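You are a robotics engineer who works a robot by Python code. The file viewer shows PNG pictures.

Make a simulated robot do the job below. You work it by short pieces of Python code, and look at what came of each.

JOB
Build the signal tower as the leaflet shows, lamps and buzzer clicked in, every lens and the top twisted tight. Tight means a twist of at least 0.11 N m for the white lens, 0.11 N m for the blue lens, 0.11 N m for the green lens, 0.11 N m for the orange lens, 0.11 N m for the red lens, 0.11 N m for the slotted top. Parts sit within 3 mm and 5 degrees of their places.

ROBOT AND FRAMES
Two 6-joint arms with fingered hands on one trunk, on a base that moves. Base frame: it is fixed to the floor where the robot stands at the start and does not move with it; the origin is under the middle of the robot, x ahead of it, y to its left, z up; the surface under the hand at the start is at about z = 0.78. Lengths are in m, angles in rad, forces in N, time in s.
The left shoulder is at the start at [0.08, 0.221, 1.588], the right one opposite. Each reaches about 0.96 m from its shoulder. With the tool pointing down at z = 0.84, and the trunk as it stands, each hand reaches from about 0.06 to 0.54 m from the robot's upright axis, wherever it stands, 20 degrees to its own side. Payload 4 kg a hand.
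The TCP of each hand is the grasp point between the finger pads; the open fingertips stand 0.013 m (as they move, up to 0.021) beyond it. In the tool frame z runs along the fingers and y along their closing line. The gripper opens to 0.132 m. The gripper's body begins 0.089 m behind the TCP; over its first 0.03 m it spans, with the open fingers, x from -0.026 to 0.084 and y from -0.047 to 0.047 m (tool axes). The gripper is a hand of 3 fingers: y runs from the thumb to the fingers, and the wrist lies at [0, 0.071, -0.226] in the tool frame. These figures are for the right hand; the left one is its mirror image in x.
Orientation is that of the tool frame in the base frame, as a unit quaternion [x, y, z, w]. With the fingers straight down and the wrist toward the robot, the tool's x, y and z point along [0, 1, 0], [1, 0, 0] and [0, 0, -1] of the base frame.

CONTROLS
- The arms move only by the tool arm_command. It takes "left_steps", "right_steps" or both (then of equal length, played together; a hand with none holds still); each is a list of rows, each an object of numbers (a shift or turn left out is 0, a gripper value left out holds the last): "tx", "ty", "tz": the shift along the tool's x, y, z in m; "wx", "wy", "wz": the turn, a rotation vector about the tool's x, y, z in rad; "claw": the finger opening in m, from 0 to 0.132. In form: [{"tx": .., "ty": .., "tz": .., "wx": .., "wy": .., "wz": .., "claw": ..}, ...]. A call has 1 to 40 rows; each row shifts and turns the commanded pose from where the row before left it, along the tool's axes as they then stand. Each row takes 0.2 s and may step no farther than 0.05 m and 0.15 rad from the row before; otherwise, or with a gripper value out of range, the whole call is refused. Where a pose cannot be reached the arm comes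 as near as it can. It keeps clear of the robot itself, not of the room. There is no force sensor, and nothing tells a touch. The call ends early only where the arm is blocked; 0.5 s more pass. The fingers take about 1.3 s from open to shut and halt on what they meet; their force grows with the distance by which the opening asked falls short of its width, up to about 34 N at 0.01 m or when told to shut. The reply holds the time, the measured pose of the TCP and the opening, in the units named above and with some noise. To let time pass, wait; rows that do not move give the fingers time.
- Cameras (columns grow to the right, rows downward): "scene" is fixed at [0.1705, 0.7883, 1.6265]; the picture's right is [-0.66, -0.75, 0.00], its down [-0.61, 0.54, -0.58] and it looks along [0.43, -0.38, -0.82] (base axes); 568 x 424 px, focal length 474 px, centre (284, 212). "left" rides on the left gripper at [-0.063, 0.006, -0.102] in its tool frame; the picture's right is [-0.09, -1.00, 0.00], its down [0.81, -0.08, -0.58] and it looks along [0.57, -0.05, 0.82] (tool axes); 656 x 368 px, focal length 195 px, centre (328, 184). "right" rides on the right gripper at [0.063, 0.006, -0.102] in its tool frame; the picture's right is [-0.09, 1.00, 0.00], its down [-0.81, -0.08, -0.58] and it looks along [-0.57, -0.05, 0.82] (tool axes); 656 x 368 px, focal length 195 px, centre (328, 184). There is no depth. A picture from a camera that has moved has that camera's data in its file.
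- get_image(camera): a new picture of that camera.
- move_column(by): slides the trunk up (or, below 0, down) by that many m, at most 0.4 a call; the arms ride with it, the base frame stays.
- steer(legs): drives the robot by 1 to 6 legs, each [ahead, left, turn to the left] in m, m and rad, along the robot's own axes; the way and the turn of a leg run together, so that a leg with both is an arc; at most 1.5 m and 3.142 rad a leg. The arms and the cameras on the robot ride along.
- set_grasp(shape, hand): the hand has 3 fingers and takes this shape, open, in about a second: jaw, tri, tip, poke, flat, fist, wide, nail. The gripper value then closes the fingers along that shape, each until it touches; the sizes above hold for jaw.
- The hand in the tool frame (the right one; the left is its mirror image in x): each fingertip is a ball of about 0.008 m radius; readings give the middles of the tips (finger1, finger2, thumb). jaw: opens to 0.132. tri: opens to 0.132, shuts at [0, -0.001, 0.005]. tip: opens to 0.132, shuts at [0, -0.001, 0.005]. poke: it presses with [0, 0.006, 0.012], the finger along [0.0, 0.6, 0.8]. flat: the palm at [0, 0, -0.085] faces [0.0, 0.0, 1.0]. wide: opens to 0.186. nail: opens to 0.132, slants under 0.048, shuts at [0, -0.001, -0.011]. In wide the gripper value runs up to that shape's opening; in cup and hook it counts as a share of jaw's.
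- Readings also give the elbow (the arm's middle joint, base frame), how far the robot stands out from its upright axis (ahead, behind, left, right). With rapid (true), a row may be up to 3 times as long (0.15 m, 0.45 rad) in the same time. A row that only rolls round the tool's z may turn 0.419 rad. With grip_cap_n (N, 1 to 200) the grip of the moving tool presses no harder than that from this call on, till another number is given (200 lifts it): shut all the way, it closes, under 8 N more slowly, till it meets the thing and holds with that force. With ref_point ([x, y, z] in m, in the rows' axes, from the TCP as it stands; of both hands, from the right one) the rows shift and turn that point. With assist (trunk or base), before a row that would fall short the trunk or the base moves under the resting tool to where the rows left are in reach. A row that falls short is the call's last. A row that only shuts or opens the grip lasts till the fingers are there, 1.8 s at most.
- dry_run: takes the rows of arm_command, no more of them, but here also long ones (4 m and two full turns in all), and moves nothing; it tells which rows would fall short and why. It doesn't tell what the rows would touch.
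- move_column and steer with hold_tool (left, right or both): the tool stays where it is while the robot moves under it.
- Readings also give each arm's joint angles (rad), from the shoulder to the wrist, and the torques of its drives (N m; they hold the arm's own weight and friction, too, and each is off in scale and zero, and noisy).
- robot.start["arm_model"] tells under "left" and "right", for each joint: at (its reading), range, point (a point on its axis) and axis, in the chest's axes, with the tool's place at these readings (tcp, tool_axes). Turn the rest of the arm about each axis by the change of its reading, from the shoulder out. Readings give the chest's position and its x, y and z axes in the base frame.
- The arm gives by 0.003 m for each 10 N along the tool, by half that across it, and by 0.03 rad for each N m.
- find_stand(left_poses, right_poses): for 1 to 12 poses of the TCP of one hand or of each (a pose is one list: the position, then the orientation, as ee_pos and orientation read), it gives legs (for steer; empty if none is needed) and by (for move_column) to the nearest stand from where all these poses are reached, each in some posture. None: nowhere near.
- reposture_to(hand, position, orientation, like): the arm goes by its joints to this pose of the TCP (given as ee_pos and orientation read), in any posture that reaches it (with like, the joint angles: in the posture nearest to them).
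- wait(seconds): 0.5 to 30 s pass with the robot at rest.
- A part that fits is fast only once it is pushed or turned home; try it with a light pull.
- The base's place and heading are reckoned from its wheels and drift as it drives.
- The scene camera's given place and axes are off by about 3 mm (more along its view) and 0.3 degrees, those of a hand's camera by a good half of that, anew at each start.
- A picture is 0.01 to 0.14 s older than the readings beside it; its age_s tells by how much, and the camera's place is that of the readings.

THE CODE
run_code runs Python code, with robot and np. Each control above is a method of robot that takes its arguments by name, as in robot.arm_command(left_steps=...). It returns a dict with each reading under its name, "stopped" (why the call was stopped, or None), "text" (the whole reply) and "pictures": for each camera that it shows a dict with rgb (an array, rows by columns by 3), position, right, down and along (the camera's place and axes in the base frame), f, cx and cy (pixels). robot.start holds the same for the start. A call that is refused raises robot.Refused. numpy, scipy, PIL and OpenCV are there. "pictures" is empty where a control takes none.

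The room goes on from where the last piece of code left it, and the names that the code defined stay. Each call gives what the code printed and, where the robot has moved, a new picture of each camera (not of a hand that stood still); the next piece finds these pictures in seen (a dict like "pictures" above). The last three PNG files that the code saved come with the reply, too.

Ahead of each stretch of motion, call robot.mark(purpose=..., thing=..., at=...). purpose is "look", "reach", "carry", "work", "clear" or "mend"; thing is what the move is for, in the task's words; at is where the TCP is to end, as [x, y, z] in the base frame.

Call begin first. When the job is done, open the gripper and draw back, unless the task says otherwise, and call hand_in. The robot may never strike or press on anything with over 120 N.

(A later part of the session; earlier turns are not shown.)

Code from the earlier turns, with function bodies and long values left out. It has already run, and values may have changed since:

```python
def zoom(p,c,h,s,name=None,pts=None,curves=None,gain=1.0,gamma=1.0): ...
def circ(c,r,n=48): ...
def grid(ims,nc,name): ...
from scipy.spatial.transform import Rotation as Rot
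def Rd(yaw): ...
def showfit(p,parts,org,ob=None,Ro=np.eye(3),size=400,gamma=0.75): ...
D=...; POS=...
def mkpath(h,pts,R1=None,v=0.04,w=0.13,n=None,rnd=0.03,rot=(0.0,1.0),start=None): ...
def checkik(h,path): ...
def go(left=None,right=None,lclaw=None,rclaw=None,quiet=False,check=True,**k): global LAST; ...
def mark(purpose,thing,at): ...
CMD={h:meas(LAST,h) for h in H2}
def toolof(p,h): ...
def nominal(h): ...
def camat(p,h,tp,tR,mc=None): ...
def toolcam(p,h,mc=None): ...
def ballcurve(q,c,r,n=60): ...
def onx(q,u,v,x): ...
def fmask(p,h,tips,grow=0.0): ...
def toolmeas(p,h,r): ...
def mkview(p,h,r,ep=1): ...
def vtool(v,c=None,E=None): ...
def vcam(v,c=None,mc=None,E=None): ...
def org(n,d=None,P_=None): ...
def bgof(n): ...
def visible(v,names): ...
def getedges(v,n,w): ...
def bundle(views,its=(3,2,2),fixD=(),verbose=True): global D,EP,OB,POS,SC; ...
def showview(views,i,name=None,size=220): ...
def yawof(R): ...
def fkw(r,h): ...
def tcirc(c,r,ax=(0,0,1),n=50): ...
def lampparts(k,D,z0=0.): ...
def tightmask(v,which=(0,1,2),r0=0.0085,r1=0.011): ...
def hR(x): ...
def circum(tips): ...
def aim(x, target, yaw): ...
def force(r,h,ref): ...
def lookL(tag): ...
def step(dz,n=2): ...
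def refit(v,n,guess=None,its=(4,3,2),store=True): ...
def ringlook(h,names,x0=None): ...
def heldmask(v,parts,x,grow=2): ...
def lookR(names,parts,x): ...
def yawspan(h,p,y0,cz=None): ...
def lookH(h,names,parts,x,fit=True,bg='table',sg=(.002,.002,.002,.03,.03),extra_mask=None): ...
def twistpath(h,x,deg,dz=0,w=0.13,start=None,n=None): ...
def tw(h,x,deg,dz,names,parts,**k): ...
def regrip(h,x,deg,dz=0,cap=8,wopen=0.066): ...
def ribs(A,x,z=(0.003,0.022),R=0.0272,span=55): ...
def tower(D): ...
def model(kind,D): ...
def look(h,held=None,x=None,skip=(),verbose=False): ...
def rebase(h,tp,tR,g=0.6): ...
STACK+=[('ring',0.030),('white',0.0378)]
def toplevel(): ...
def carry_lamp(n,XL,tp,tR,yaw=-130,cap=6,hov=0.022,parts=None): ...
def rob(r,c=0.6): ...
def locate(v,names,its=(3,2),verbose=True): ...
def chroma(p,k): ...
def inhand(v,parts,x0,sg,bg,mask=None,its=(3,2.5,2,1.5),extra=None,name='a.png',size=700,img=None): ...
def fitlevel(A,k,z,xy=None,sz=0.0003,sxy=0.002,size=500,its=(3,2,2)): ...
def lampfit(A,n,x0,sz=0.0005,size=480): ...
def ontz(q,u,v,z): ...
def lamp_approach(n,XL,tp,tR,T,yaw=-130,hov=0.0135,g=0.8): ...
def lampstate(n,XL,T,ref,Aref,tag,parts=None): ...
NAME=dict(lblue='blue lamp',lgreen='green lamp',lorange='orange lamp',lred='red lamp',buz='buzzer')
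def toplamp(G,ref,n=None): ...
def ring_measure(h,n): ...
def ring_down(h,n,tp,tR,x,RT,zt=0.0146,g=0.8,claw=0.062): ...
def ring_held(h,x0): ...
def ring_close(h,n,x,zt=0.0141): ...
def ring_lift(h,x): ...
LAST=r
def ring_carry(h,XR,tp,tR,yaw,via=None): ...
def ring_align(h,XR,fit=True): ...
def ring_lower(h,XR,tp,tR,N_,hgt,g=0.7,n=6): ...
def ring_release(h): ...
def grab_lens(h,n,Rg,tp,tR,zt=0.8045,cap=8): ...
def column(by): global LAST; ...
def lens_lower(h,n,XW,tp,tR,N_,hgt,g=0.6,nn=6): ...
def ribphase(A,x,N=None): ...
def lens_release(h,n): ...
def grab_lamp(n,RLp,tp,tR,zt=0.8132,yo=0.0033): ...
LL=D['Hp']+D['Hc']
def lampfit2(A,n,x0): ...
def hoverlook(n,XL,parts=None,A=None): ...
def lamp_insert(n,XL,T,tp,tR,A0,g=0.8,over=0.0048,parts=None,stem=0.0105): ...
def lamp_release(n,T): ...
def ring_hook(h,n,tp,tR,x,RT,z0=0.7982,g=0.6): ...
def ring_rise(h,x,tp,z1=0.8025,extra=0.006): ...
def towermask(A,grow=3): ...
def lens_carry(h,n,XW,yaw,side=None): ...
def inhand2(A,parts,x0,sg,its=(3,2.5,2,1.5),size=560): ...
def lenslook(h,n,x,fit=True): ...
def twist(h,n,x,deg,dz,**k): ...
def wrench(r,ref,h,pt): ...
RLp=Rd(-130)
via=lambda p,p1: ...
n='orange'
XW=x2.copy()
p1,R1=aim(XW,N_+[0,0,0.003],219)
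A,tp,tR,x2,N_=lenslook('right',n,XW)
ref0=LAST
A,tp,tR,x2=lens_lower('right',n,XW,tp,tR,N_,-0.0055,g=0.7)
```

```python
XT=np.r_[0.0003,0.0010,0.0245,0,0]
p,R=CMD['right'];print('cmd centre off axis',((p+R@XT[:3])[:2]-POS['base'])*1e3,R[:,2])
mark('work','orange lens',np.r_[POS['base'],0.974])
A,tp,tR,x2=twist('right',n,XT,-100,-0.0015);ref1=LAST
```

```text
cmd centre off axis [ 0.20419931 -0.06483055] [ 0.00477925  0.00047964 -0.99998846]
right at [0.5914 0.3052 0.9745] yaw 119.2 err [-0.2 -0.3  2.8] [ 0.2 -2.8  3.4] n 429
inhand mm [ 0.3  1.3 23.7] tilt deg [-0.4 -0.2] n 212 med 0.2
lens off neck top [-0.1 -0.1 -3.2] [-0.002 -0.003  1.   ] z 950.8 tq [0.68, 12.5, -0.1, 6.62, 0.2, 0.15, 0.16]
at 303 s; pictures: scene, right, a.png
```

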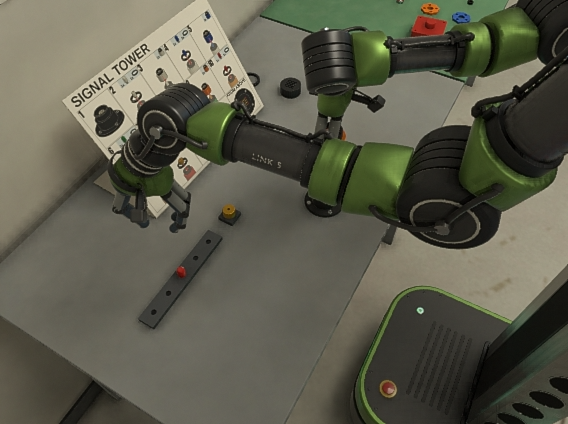

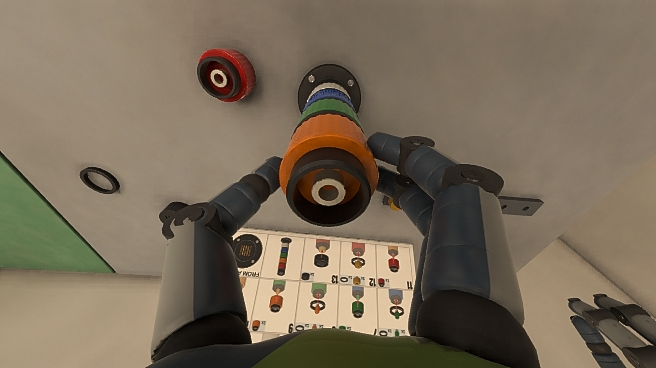

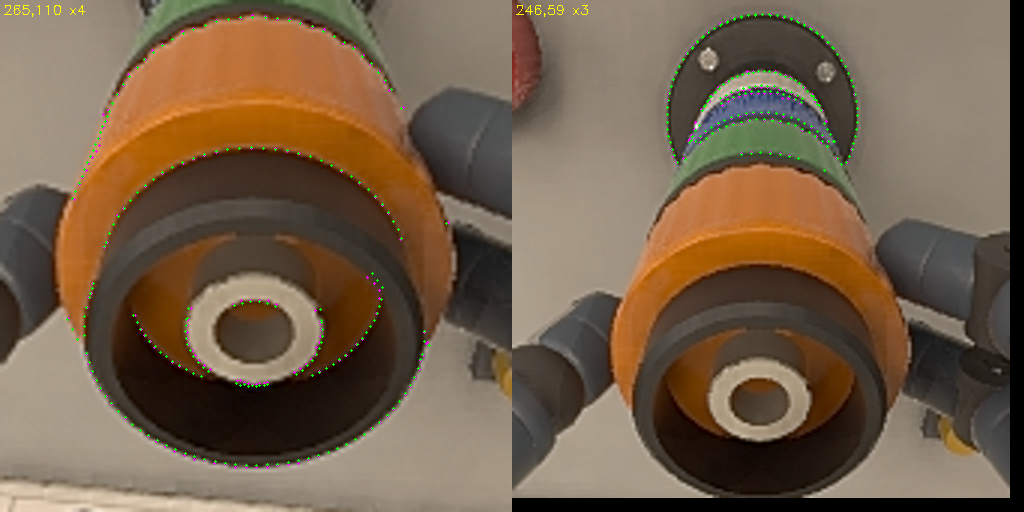

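```python
regrip('right',XT,92,0.0025,cap=12)
A,tp,tR,x2,_=lenslook('right',n,np.r_[XT[:2],0.0235,0,0]);A1=A
A,tp,tR,x2=twist('right',n,XT,-92,-0.003)
print(wrench(LAST,ref1,'right',np.array([0,0,.005])),LAST['right_fingertips'])
```

```text
right at [0.5911 0.3069 0.9742] yaw -149.0 err [-0.4 -0.   0. ] [-2.8 -1.1  0. ] n 219
inhand mm [ 0.5  0.7 23.6] tilt deg [-0.2 -0.5] n 188 med 0.2
lens off neck top [ 0.1 -0.1 -3.4] [ 0.001 -0.003  1.   ] z 950.6 tq [-0.15, 9.39, -0.04, 8.82, -0.24, 0.46, 0.1]
right at [0.5895 0.3045 0.9705] yaw 119.7 err [-2.2 -1.  -0.7] [-8.   4.7 11.7] n 428
inhand mm [-2.7  0.8 24.2] tilt deg [-0.2 -1.2] n 103 med 0.31
lens off neck top [ 0.6 -0.  -7.8] [-0.011 -0.001  1.   ] z 946.2 tq [1.65, 16.11, -0.12, 8.49, -0.79, 0.62, 0.86]
(array([ 4.35, -0.23,  3.75, -0.02, -0.02, -0.37]), array([0.5 , 0.55, 0.99, 0.08, 0.08, 0.08])) [[0.0121, 0.03, 0.0052], [-0.0126, 0.0329, 0.005], [-0.0006, -0.0337, 0.0027]]
at 313 s; pictures: scene, right, a.png
```

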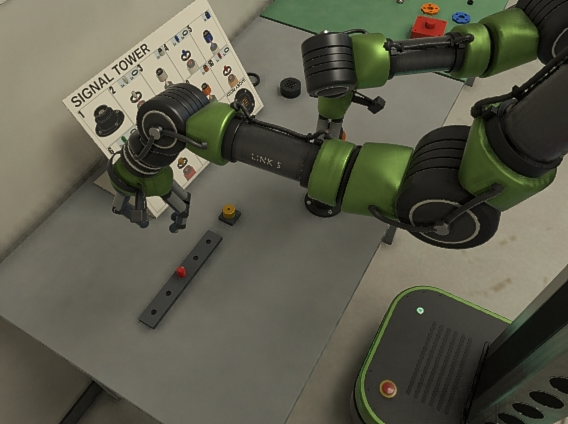

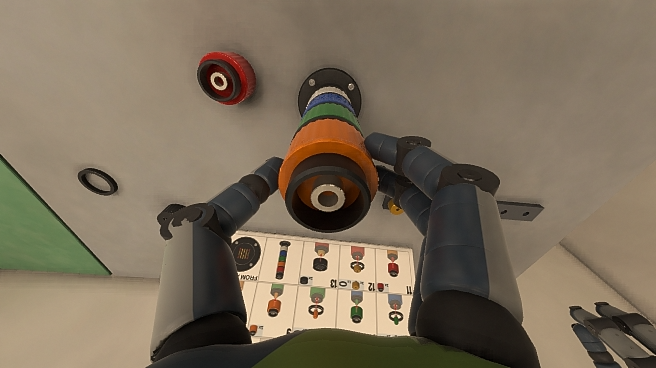

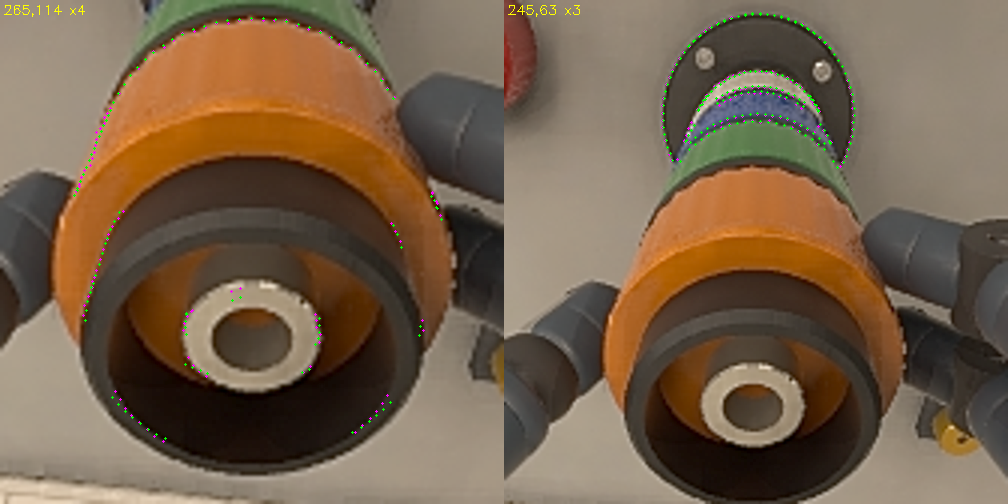

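```python
x,a=fitlevel(A,'orange',0.9493-D['zt'],sz=0.003,size=600);grid([a],1,'a.png')
rs=[robot.get_image(camera='right') for _ in range(6)]
print([wrench(r,ref1,'right',np.array([0,0,.005]))[0][-1] for r in rs if 'right_joint torques' in r])
```

```text
numpy/_core/fromnumeric.py:3860: RuntimeWarning: Mean of empty slice.
  return _methods._mean(a, axis=axis, dtype=dtype,
numpy/_core/_methods.py:144: RuntimeWarning: invalid value encountered in scalar divide
  ret = ret.dtype.type(ret / rcount)
level orange off [0. 0.] z 949.3 n 0 med nan
[]
at 313 s; pictures: a.png
```

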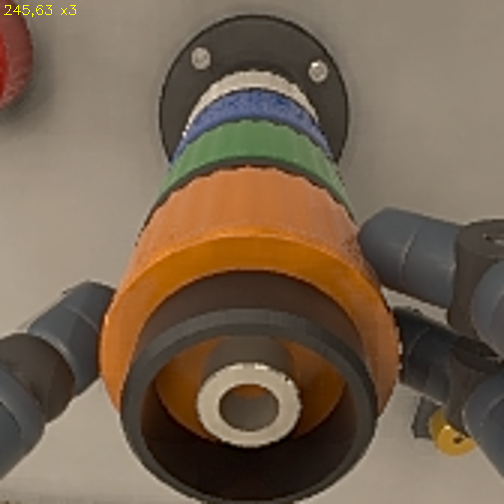

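```python
x0=np.r_[tR.T@(np.r_[POS['base'],0.9493]-tp),0,0];print(x0*1e3)
A,tp,tR,x2,_=lenslook('right',n,x0)
print(wrench(LAST,ref1,'right',np.array([0,0,.005])), LAST['right_joint torques'],ref1['right_joint torques'])
```

```text
[-2.14064292  1.03893818 21.12669423  0.          0.        ]
right at [0.5895 0.3045 0.9705] yaw 119.7 err [-2.1 -1.  -0.7] [-8.1  5.  11.6] n 439
inhand mm [-2.   0.8 21.1] tilt deg [-0.4 -0.7] n 216 med 0.21
lens off neck top [ 0.  -0.2 -4.7] [-0.003  0.001  1.   ] z 949.4 tq [1.65, 16.11, -0.12, 8.49, -0.79, 0.62, 0.86]
(array([ 4.35, -0.23,  3.75, -0.02, -0.02, -0.37]), array([0.5 , 0.55, 0.99, 0.08, 0.08, 0.08])) [1.65, 16.11, -0.12, 8.49, -0.79, 0.62, 0.86] [0.68, 12.5, -0.1, 6.62, 0.2, 0.15, 0.16]
at 313 s; pictures: a.png
```

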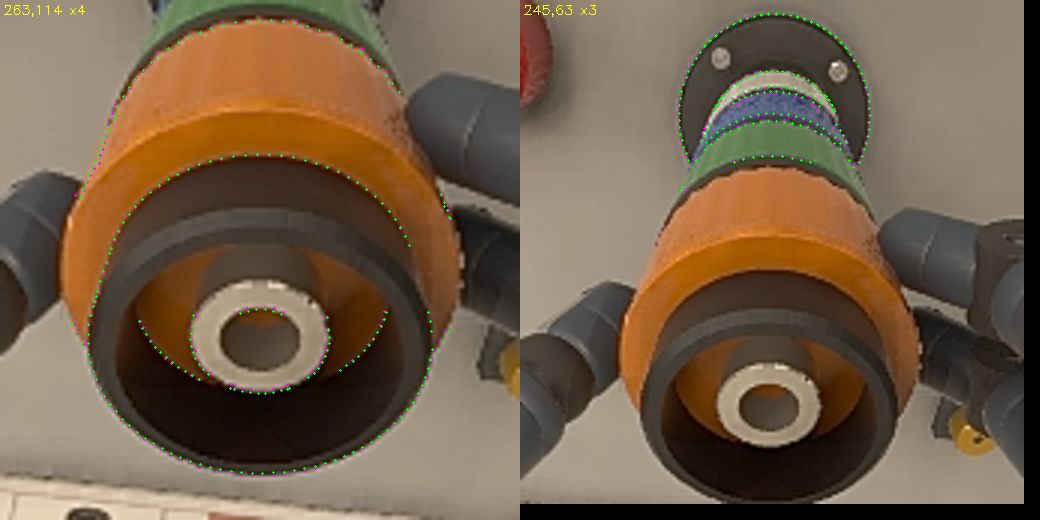

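```python
mark('clear','orange lens',CMD['right'][0]+[0,0,0.08])
A,tp,tR,x,a=lens_release('right','orange');grid([a],1,'b.png')
STACK[-1]=('orange',0.9494-D['zt'])
RT=Rd(160)@Rot.from_rotvec([np.radians(-0.7),0,0]).as_matrix()
hov=np.r_[POS['r5'],0.82];p=CMD['right'][0]
mark('reach','ring',hov)
pa=mkpath('right',[p+[0,0,0.085],hov+[0,0,0.14]],RT,v=0.042,rnd=0.03,rot=(0,0.55))
print([np.round(q_[0],3).tolist() for q_ in pa[:6]]);print(checkik('right',pa))
k=len(pa)//2
go(right=pa,rclaw=[None]*k+[0.066]*(len(pa)-k),quiet=True)
CURL='lred';n=CURL
mark('reach',NAME[n],np.r_[POS[n],0.845])
column(-0.14)
A,tp,tR=look('left')
x=refit(A,n,store=False)
grid([showfit(vcam(A),model(n,D),org(n),None,size=480)],1,'a.png')
```

```text
right at [0.5907 0.3054 0.9699] yaw 119.1 err [-0.9 -0.2 -1.3] [-6.7  2.5  1.3] n 618
level orange off [-0.1 -0.1] z 949.0 n 170 med 0.17
ring top 948.0
[[0.592, 0.306, 0.979], [0.592, 0.306, 0.992], [0.592, 0.306, 1.016], [0.596, 0.3, 1.047], [0.622, 0.272, 1.046], [0.649, 0.242, 1.038]]
right ok margin 0.04 j5 end [ 0.29  0.39  1.11 -0.33 -0.87 -2.61]
column [0.1679, 0.1581, 1.4457] [-0.699, 0.141] None
left pos [0.6415 0.655  0.8432] err mm [-2.7  1.2 -1.8] rot mrad [ 3.8 -1.4 -4.2] w 0.0342 tq [-0.76, 14.43, 0.37, 6.83, -0.24, 0.62, -0.06]
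right pos [ 0.8877 -0.0228  0.8197] err mm [-1.6 -1.7 -0.3] rot mrad [-1.1 -2.  -1.9] w 0.0654 tq [1.01, 18.17, -0.77, 9.04, -0.21, 0.7, 0.19]
left at [0.6421 0.6547 0.8446] yaw -130.1 err [-2.1  0.9 -0.4] [ 4.4 -0.7 -1.3] n 237
lred [0.6421 0.6513] moved mm [0. 0.] 65 0.23
at 321 s; pictures: scene, right, left, b.png, a.png
```

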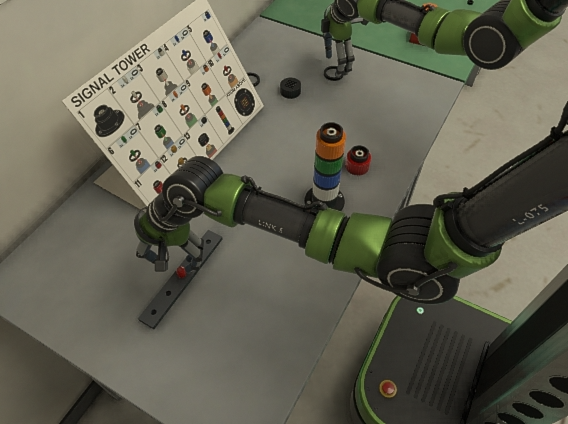

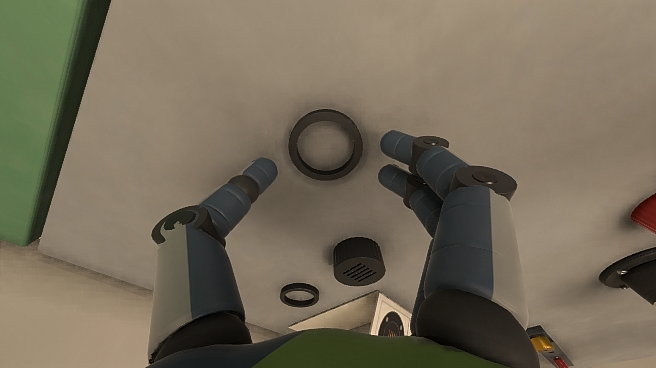

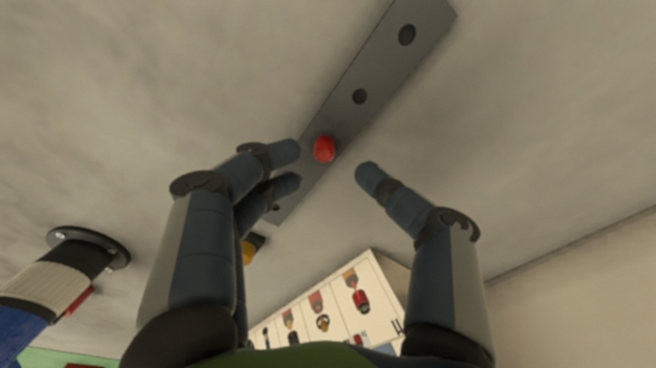

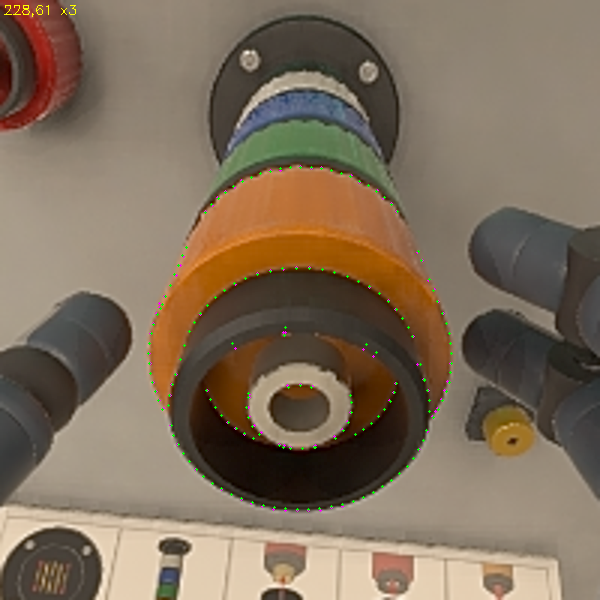

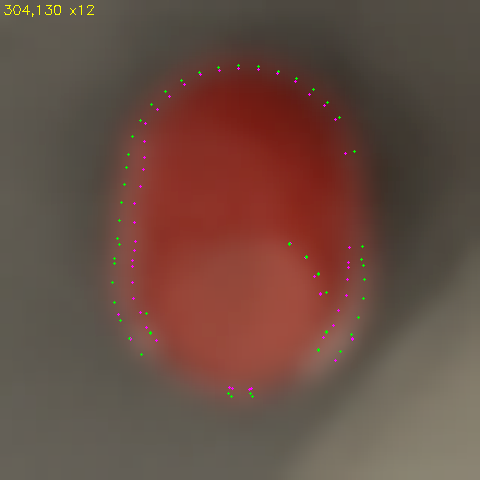

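```python
STACK[-1]=('orange',0.9492-D['zt'])
mark('reach',NAME[n],np.r_[POS[n],0.8132])
A,tp,tR,XL=grab_lamp(n,RLp,tp,tR)
print(XL[:3]*1e3,np.degrees(XL[3:]))
print(yawspan('left',np.r_[POS['base'],1.057],-140),yawspan('left',np.r_[POS['base'],1.014],-140))
```

```text
left at [0.6431 0.6539 0.8129] yaw -130.1 err [-1.1  0.1 -0.3] [-1.2 -4.8 -2. ] n 128
[[-0.0122, 0.0112, 0.005], [0.0115, 0.0105, 0.005], [0.0, -0.0145, 0.0039]] (array([-0.00064268,  0.00094063]), np.float64(0.015454002889599477)) 0.0073
rack hole in tool [ 0.9  2.7 19.3]
inhand mm [ 0.2  2.8 19.3] tilt deg [-2.6 -2. ] sd [0.6 0.4 0.3] [1.8 2.2] n 58 med 0.31
inhand mm [ 0.2  2.2 19.4] tilt deg [-2.  -2.3] sd [0.7 0.4 0.3] [1.  1.8] n 89 med 0.26
[ 0.18178582  2.5230561  19.3374669 ] [-2.33257051 -2.16109736]
[-178, -124] [-180, -114]
at 323 s; pictures: scene, left, a.png
```

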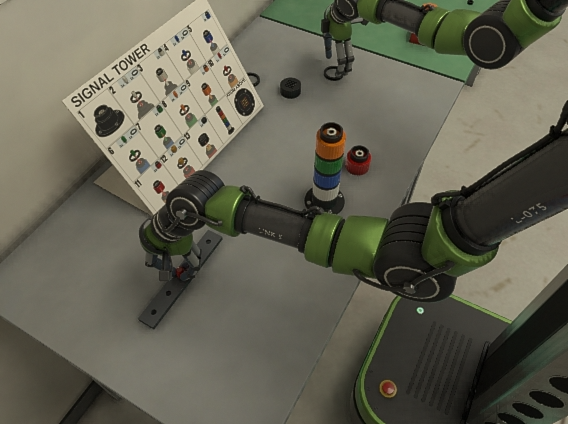

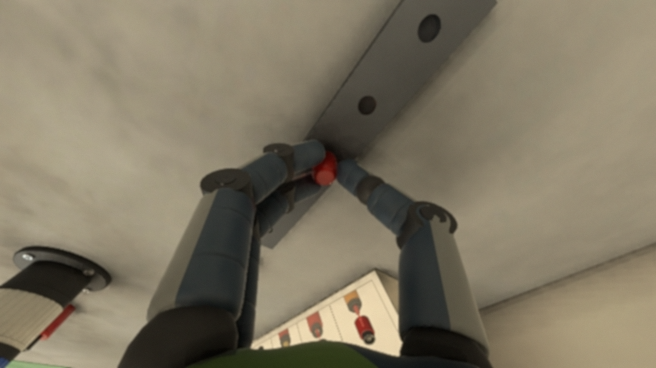

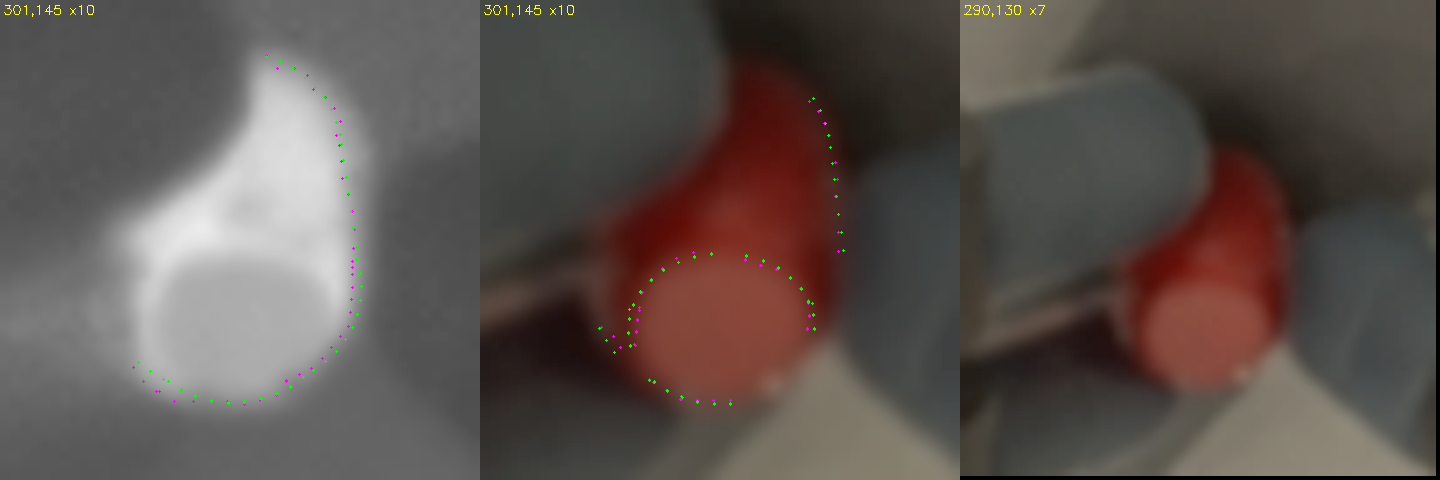

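```python
XL=np.array([0.0,0.0018,0.0190,0,0])
k,z=toplevel();zs=D['zt']+z+D['Hl']+D['Hs'];print(k,zs)
mark('carry',NAME[n],np.r_[POS['base'],zs+0.019+0.0195])
A,tp,tR,x,T=carry_lamp(n,XL,tp,tR,yaw=-138,hov=0.019)
```

```text
orange 0.9950777505456077
left at [0.5931 0.307  1.0334] yaw -138.0 err [ 1.1 -0.4  0.3] [-4.   2.   0.2] n 291
[[-0.0122, 0.0112, 0.005], [0.0122, 0.0096, 0.0061], [-0.0002, -0.0122, 0.0034]] (array([-0.00052388,  0.00241083]), np.float64(0.01461442009694125))
inhand mm [ 1.3  3.4 19. ] tilt deg [-3.4  7. ] sd [0.8 0.7 0.3] [3.  3.5] n 26 med 0.25
inhand mm [ 0.4  1.8 18.9] tilt deg [ 2.4 -1.3] sd [0.5 0.3 0.3] [0.9 1.3] n 84 med 0.19
level orange off [ 0.1 -0.2] z 949.2 n 82 med 0.16
lamp bottom off socket [ 0.9 -1.5 19.4] [-0.025  0.047  0.999] | by given [ 0.9 -0.3 19.3] [0.002 0.004 1.   ]
at 328 s; pictures: scene, left, a.png
```

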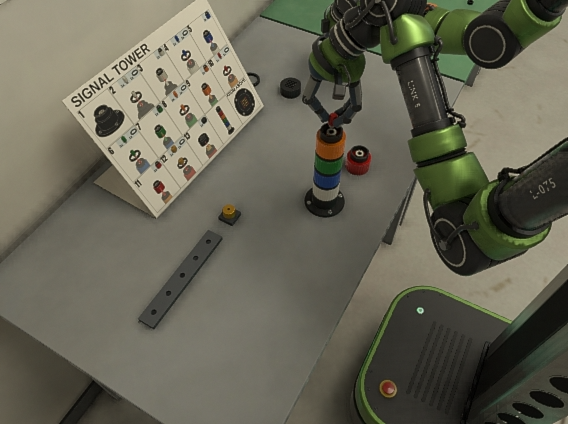

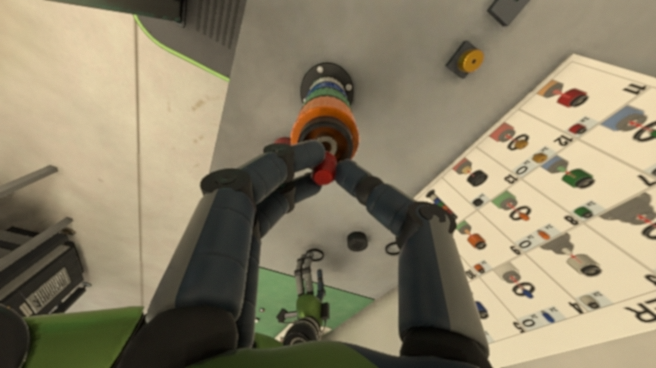

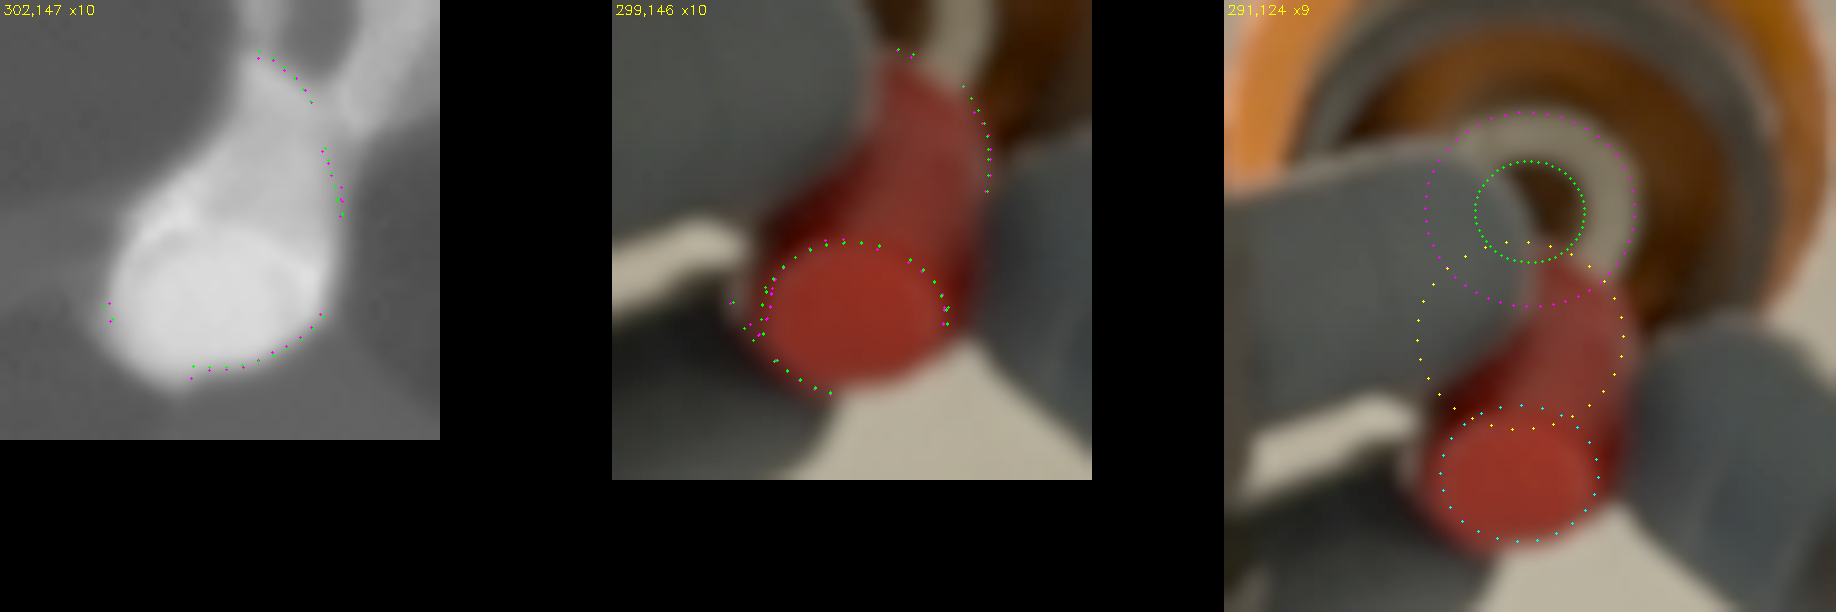

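```python
XL=np.array([0.0,0.0017,0.0188,np.radians(2),0])
A,tp,tR,x,T=lamp_approach(n,XL,tp,tR,T,yaw=-138,hov=0.012,g=0.7)
```

```text
left at [0.593  0.3076 1.0263] yaw -138.0 err [0.5 0.  0.5] [4.7 0.6 0.5] n 341
[[-0.0122, 0.0112, 0.005], [0.0122, 0.0096, 0.0061], [-0.0002, -0.0122, 0.0034]] (array([-0.00052388,  0.00241083]), np.float64(0.01461442009694125))
inhand mm [ 1.5  2.7 18.8] tilt deg [-0.9  8.4] sd [0.7 0.5 0.3] [2.2 2.8] n 27 med 0.25
inhand mm [ 0.4  1.9 18.7] tilt deg [ 2.2 -1.1] sd [0.5 0.3 0.3] [1.  1.3] n 76 med 0.18
level orange off [ 0.2 -0.2] z 949.2 n 68 med 0.15
lamp bottom off socket [ 0.6 -1.  12.6] [-0.025  0.059  0.998] | by given [ 0.4  0.1 12.5] [ 0.001 -0.005  1.   ]
at 329 s; pictures: scene, left, a.png
```

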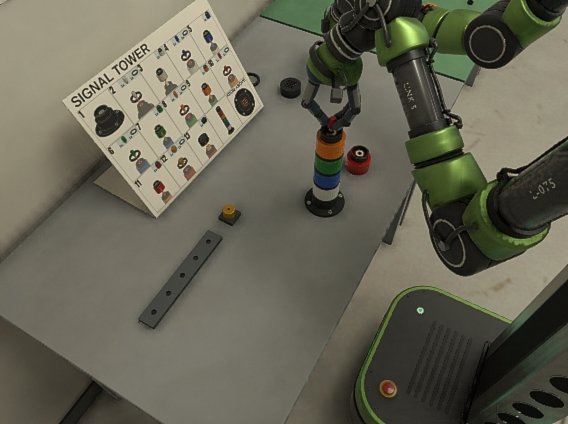

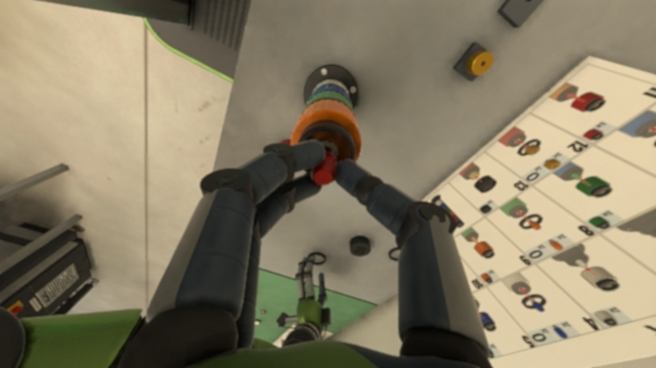

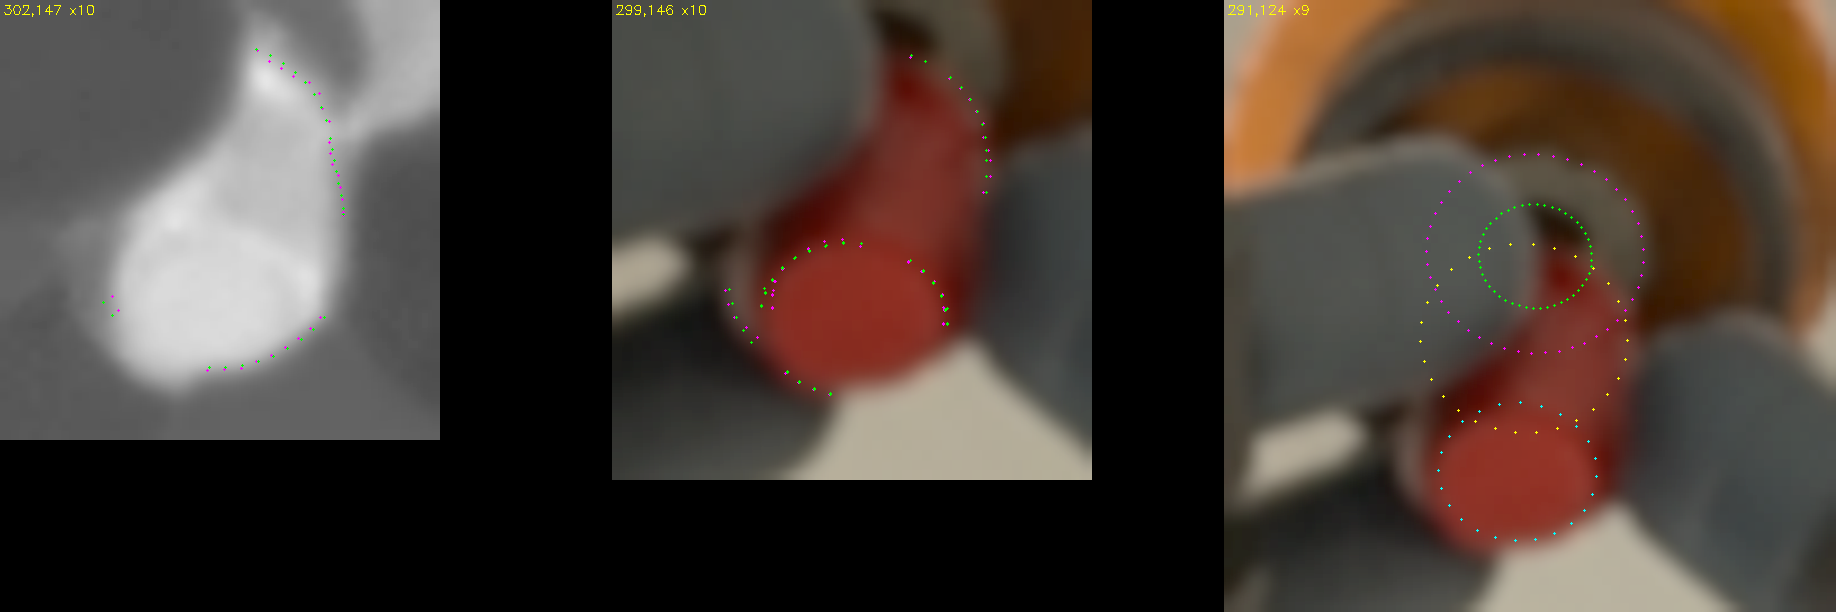

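```python
XL=np.array([0.0001,0.0018,0.0188,np.radians(2),0])
Vs,ref=lamp_insert(n,XL,T,tp,tR,A)
grid([zoom(v['p'],(324,160),34,7,gamma=0.7) for v in Vs],3,'a.png')
```

```text
left at [0.5928 0.3086 1.0173] yaw -138.0 err [ 0.5  1.  -0. ] [ 5.2 -0.   0.4] n 342
in bottom off [0.1 1.  3.8] shift [-0.01  0.39] F 0.4
left at [0.5926 0.3082 1.0131] yaw -138.0 err [0.3 0.6 4. ] [ 4.9 -2.5 -0.9] n 349
pressed bottom off [-0.   0.6  0.4] shift [-0.23  1.23] F -8.4
left at [0.5926 0.3082 1.0134] yaw -138.0 err [ 0.4  0.6 -2.1] [ 6.3  0.9 -0.3] n 347
pull bottom off [-0.   0.6  0.6] shift [-0.43  0.99] F 0.9
free err -0.0
at 334 s; pictures: scene, left, a.png
```

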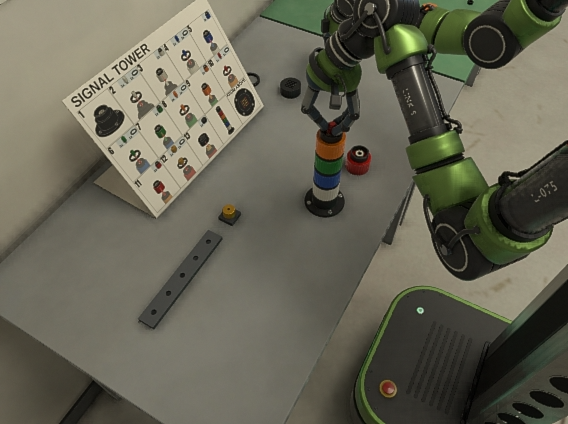

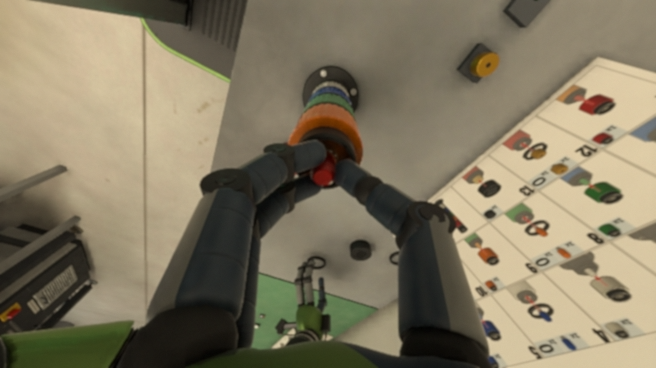

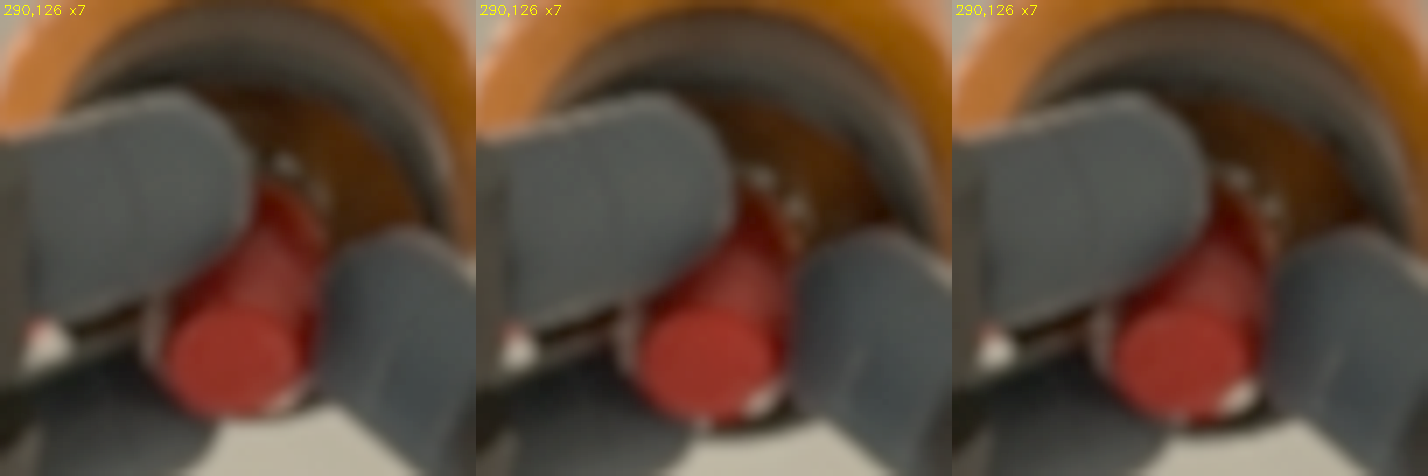

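```python
p,R=CMD['left']
go(left=[(p+[0,0,0.00045],R),(p+[0,0,0.0009],R)],quiet=True)
C,o,F=lampstate(n,XL,T,ref,A,'pull2')
grid([zoom(v['p'],(324,160),34,7,gamma=0.7) for v in Vs[1:]+[C]],3,'a.png')
```

```text
left at [0.5924 0.3081 1.0141] yaw -138.0 err [ 0.2  0.5 -2.4] [6.3 0.5 0.1] n 347
pull2 bottom off [-0.2  0.5  0.7] shift [-0.05  0.52] F 3.5
at 334 s; pictures: scene, a.png
```

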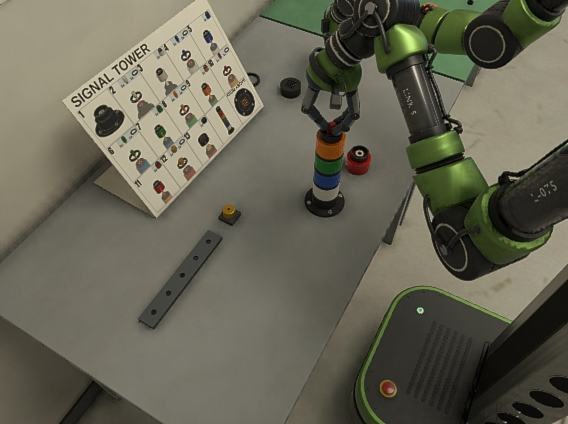

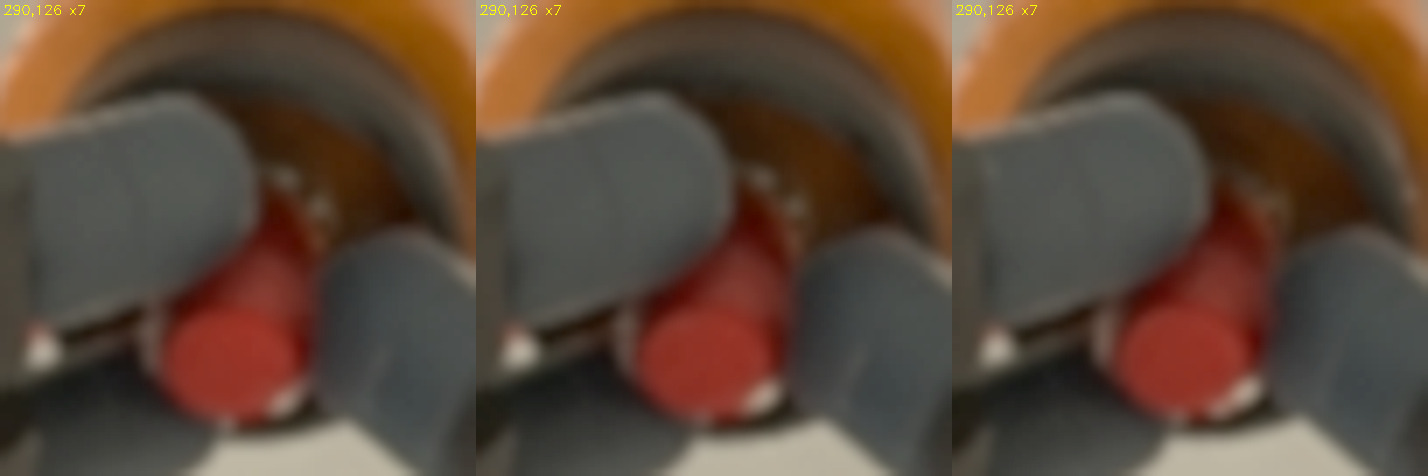

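```python
CMD['left']=(CMD['left'][0],CMD['left'][1])
lamp_release(n,T)
A,tp,tR=look('left');q=vcam(A)
a0=zoom(q,(326,158),36,7,curves=[circ(T+[0,0,LL],.0055),circ(T,.008)],gamma=0.7)
p=CMD['left'][0];park=np.array([0.66,0.66,0.90])
mark('clear',NAME[n],park)
pa=mkpath('left',[p+[0,0,0.055],np.r_[(p*0.5+park*0.5)[:2],1.03],park],Rd(-128),v=0.042,rnd=0.04,rot=(0.3,1))
print(len(pa),[np.round(q_[0],3).tolist() for q_ in pa[:7]])
k=len(pa)//3
go(left=pa,lclaw=[None]*k+[0.046]*(len(pa)-k),quiet=True)
A,tp,tR,x=ring_measure('right','r5')
grid([a0],1,'b.png')
```

```text
left at [0.5932 0.3082 1.0135] yaw -138.0 err [ 1.   0.6 -1. ] [ 5.4 -0.4  0.1] n 395
15 [[0.592, 0.308, 1.022], [0.592, 0.308, 1.037], [0.594, 0.316, 1.06], [0.6, 0.349, 1.06], [0.608, 0.387, 1.052], [0.615, 0.425, 1.043], [0.622, 0.463, 1.034]]
right at [ 0.8885 -0.0209  0.8189] yaw 159.9 err [-0.8  0.2 -1.1] [-1.   0.5 -2.4] n 464
inhand mm [-0.1 -1.4 39.2] tilt deg [ 0.7 -0.1] sd [0.2 0.1 0.3] [0.1 0.1] n 173 med 0.12
tips [[0.0119, 0.041, 0.0052], [-0.0109, 0.0413, 0.0054], [0.0002, -0.0417, 0.0037]] w 0.0654
at 340 s; pictures: scene, left, a.png, b.png
```

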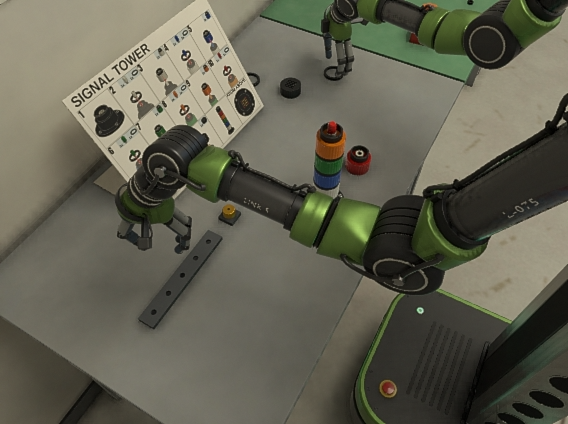

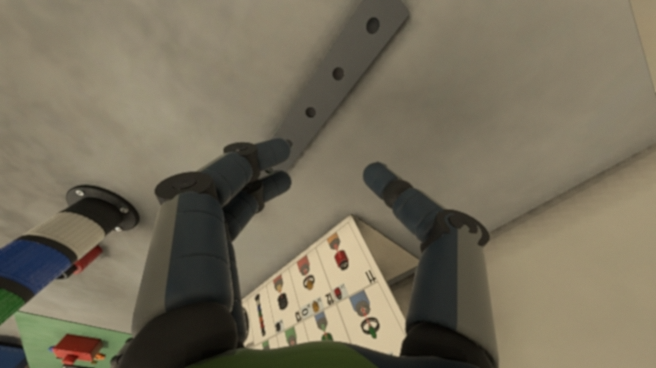

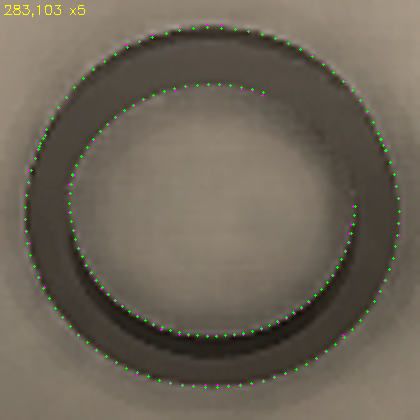

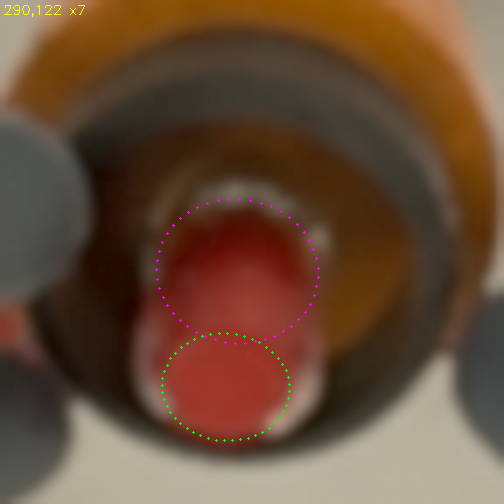

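```python
mark('reach','ring',np.r_[POS['r5'],0.7982])
A,tp,tR,x,a=ring_hook('right','r5',tp,tR,x,RT)
grid([a,zoom(A['p'],(328,160),75,3,gamma=0.7)],2,'a.png')
```

```text
right at [ 0.8892 -0.021   0.7993] yaw 159.9 err [-0.1  0.2  1.1] [-3.  -2.6 -1.4] n 250
inhand mm [-0.4  0.6 19.3] tilt deg [0.6 0.6] sd [0.3 0.1 0.6] [0.7 0.7] n 141 med 0.2
tips [[0.0123, 0.0284, 0.005], [-0.0117, 0.0284, 0.0049], [0.0004, -0.0262, 0.0033]] w 0.041 (array([0.0003    , 0.00241859]), np.float64(0.0286187644546703)) ring z above table 0.4
at 342 s; pictures: scene, right, a.png
```

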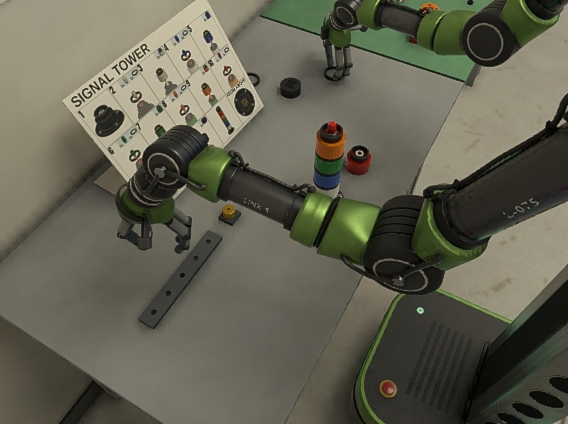

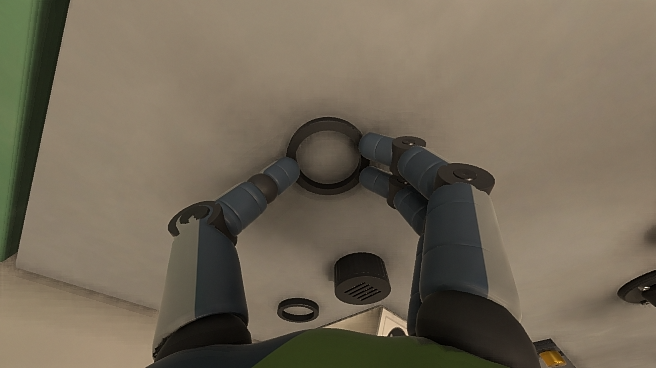

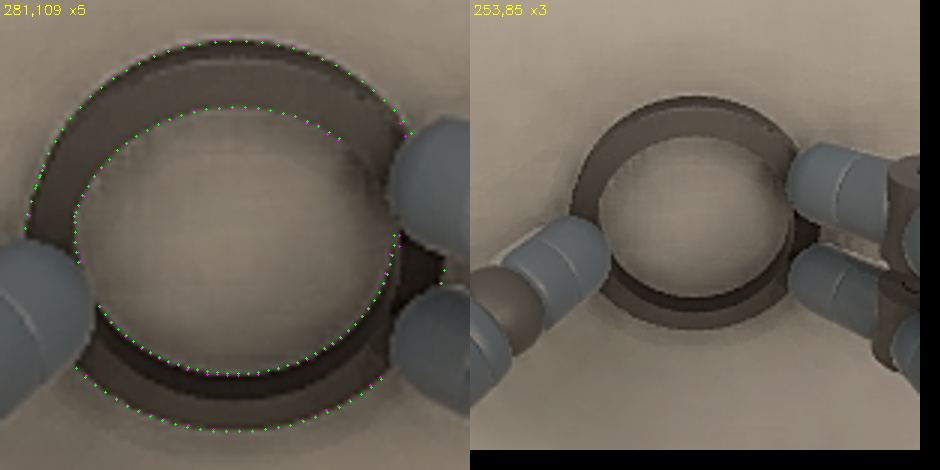

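```python
mark('carry','ring',np.r_[POS['base'],1.01])
A,tp,tR,x,a=ring_rise('right',x,tp)
grid([a,zoom(A['p'],(328,160),75,3,gamma=0.7)],2,'a.png')
```

```text
right at [ 0.8895 -0.0208  0.8074] yaw 159.9 err [ 0.2  0.4 -0.5] [-1.7 -0.1 -1.5] n 288
inhand mm [-0.3 -0.3 20.3] tilt deg [0.4 0.2] sd [0.3 0.1 0.6] [0.8 0.8] n 128 med 0.16
tips [[0.0118, 0.0273, 0.0053], [-0.0121, 0.0271, 0.0048], [0.0004, -0.0262, 0.0033]] w 0.0385 (array([0.00006225, 0.00183655]), np.float64(0.028038583722899045)) ring z above table 7.4
at 345 s; pictures: scene, right, a.png
```

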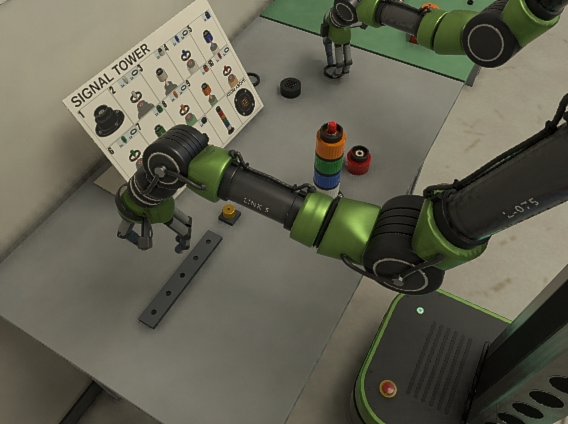

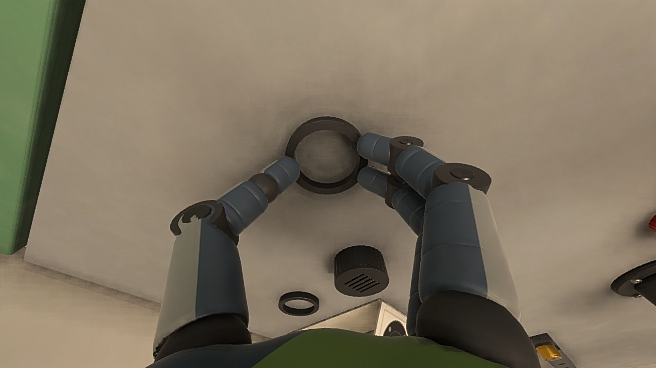

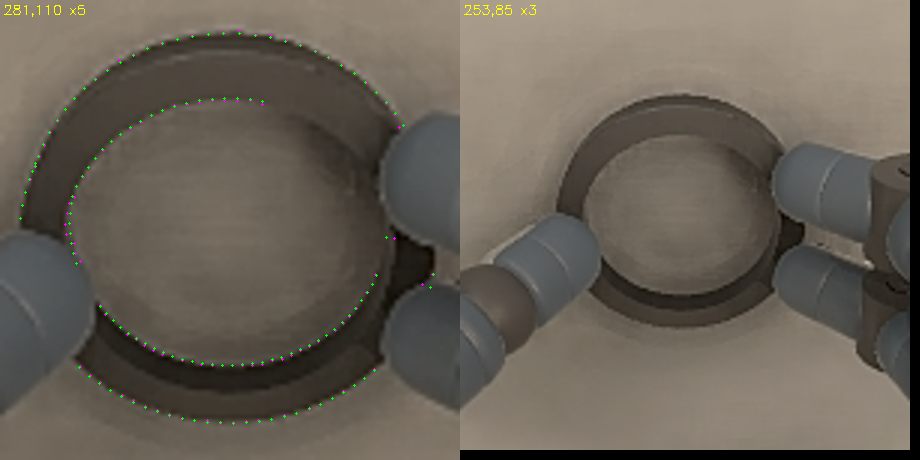

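```python
XR=np.array([-0.0002,-0.0003,0.0205,np.radians(0.4),np.radians(0.2)])
via=lambda p,p1:[np.r_[p[:2],p[2]+0.08],np.r_[(p*0.4+p1*0.6)[:2],p1[2]+0.015]]
A,tp,tR,N_=ring_carry('right',XR,tp,tR,185,via=via)
print(LAST['right_fingertips'],LAST['right_elbow'] if 'right_elbow' in LAST else [k for k in LAST if 'elbow' in k])
```

```text
right at [0.5897 0.3049 1.0427] yaw -174.7 err [-0.9 -1.  -0.4] [4.5 1.2 4.6] n 282
level orange off [0. 0.] z 949.2 n 68 med 0.1
ring off neck top [-0.9 -1.  24.3] [ 0.001 -0.004  1.   ] w 0.0378
[[0.0118, 0.0273, 0.0053], [-0.0121, 0.0271, 0.0048], [-0.0003, -0.0274, 0.004]] [0.3654, 0.052, 1.0803]
at 352 s; pictures: scene, right, a.png
```

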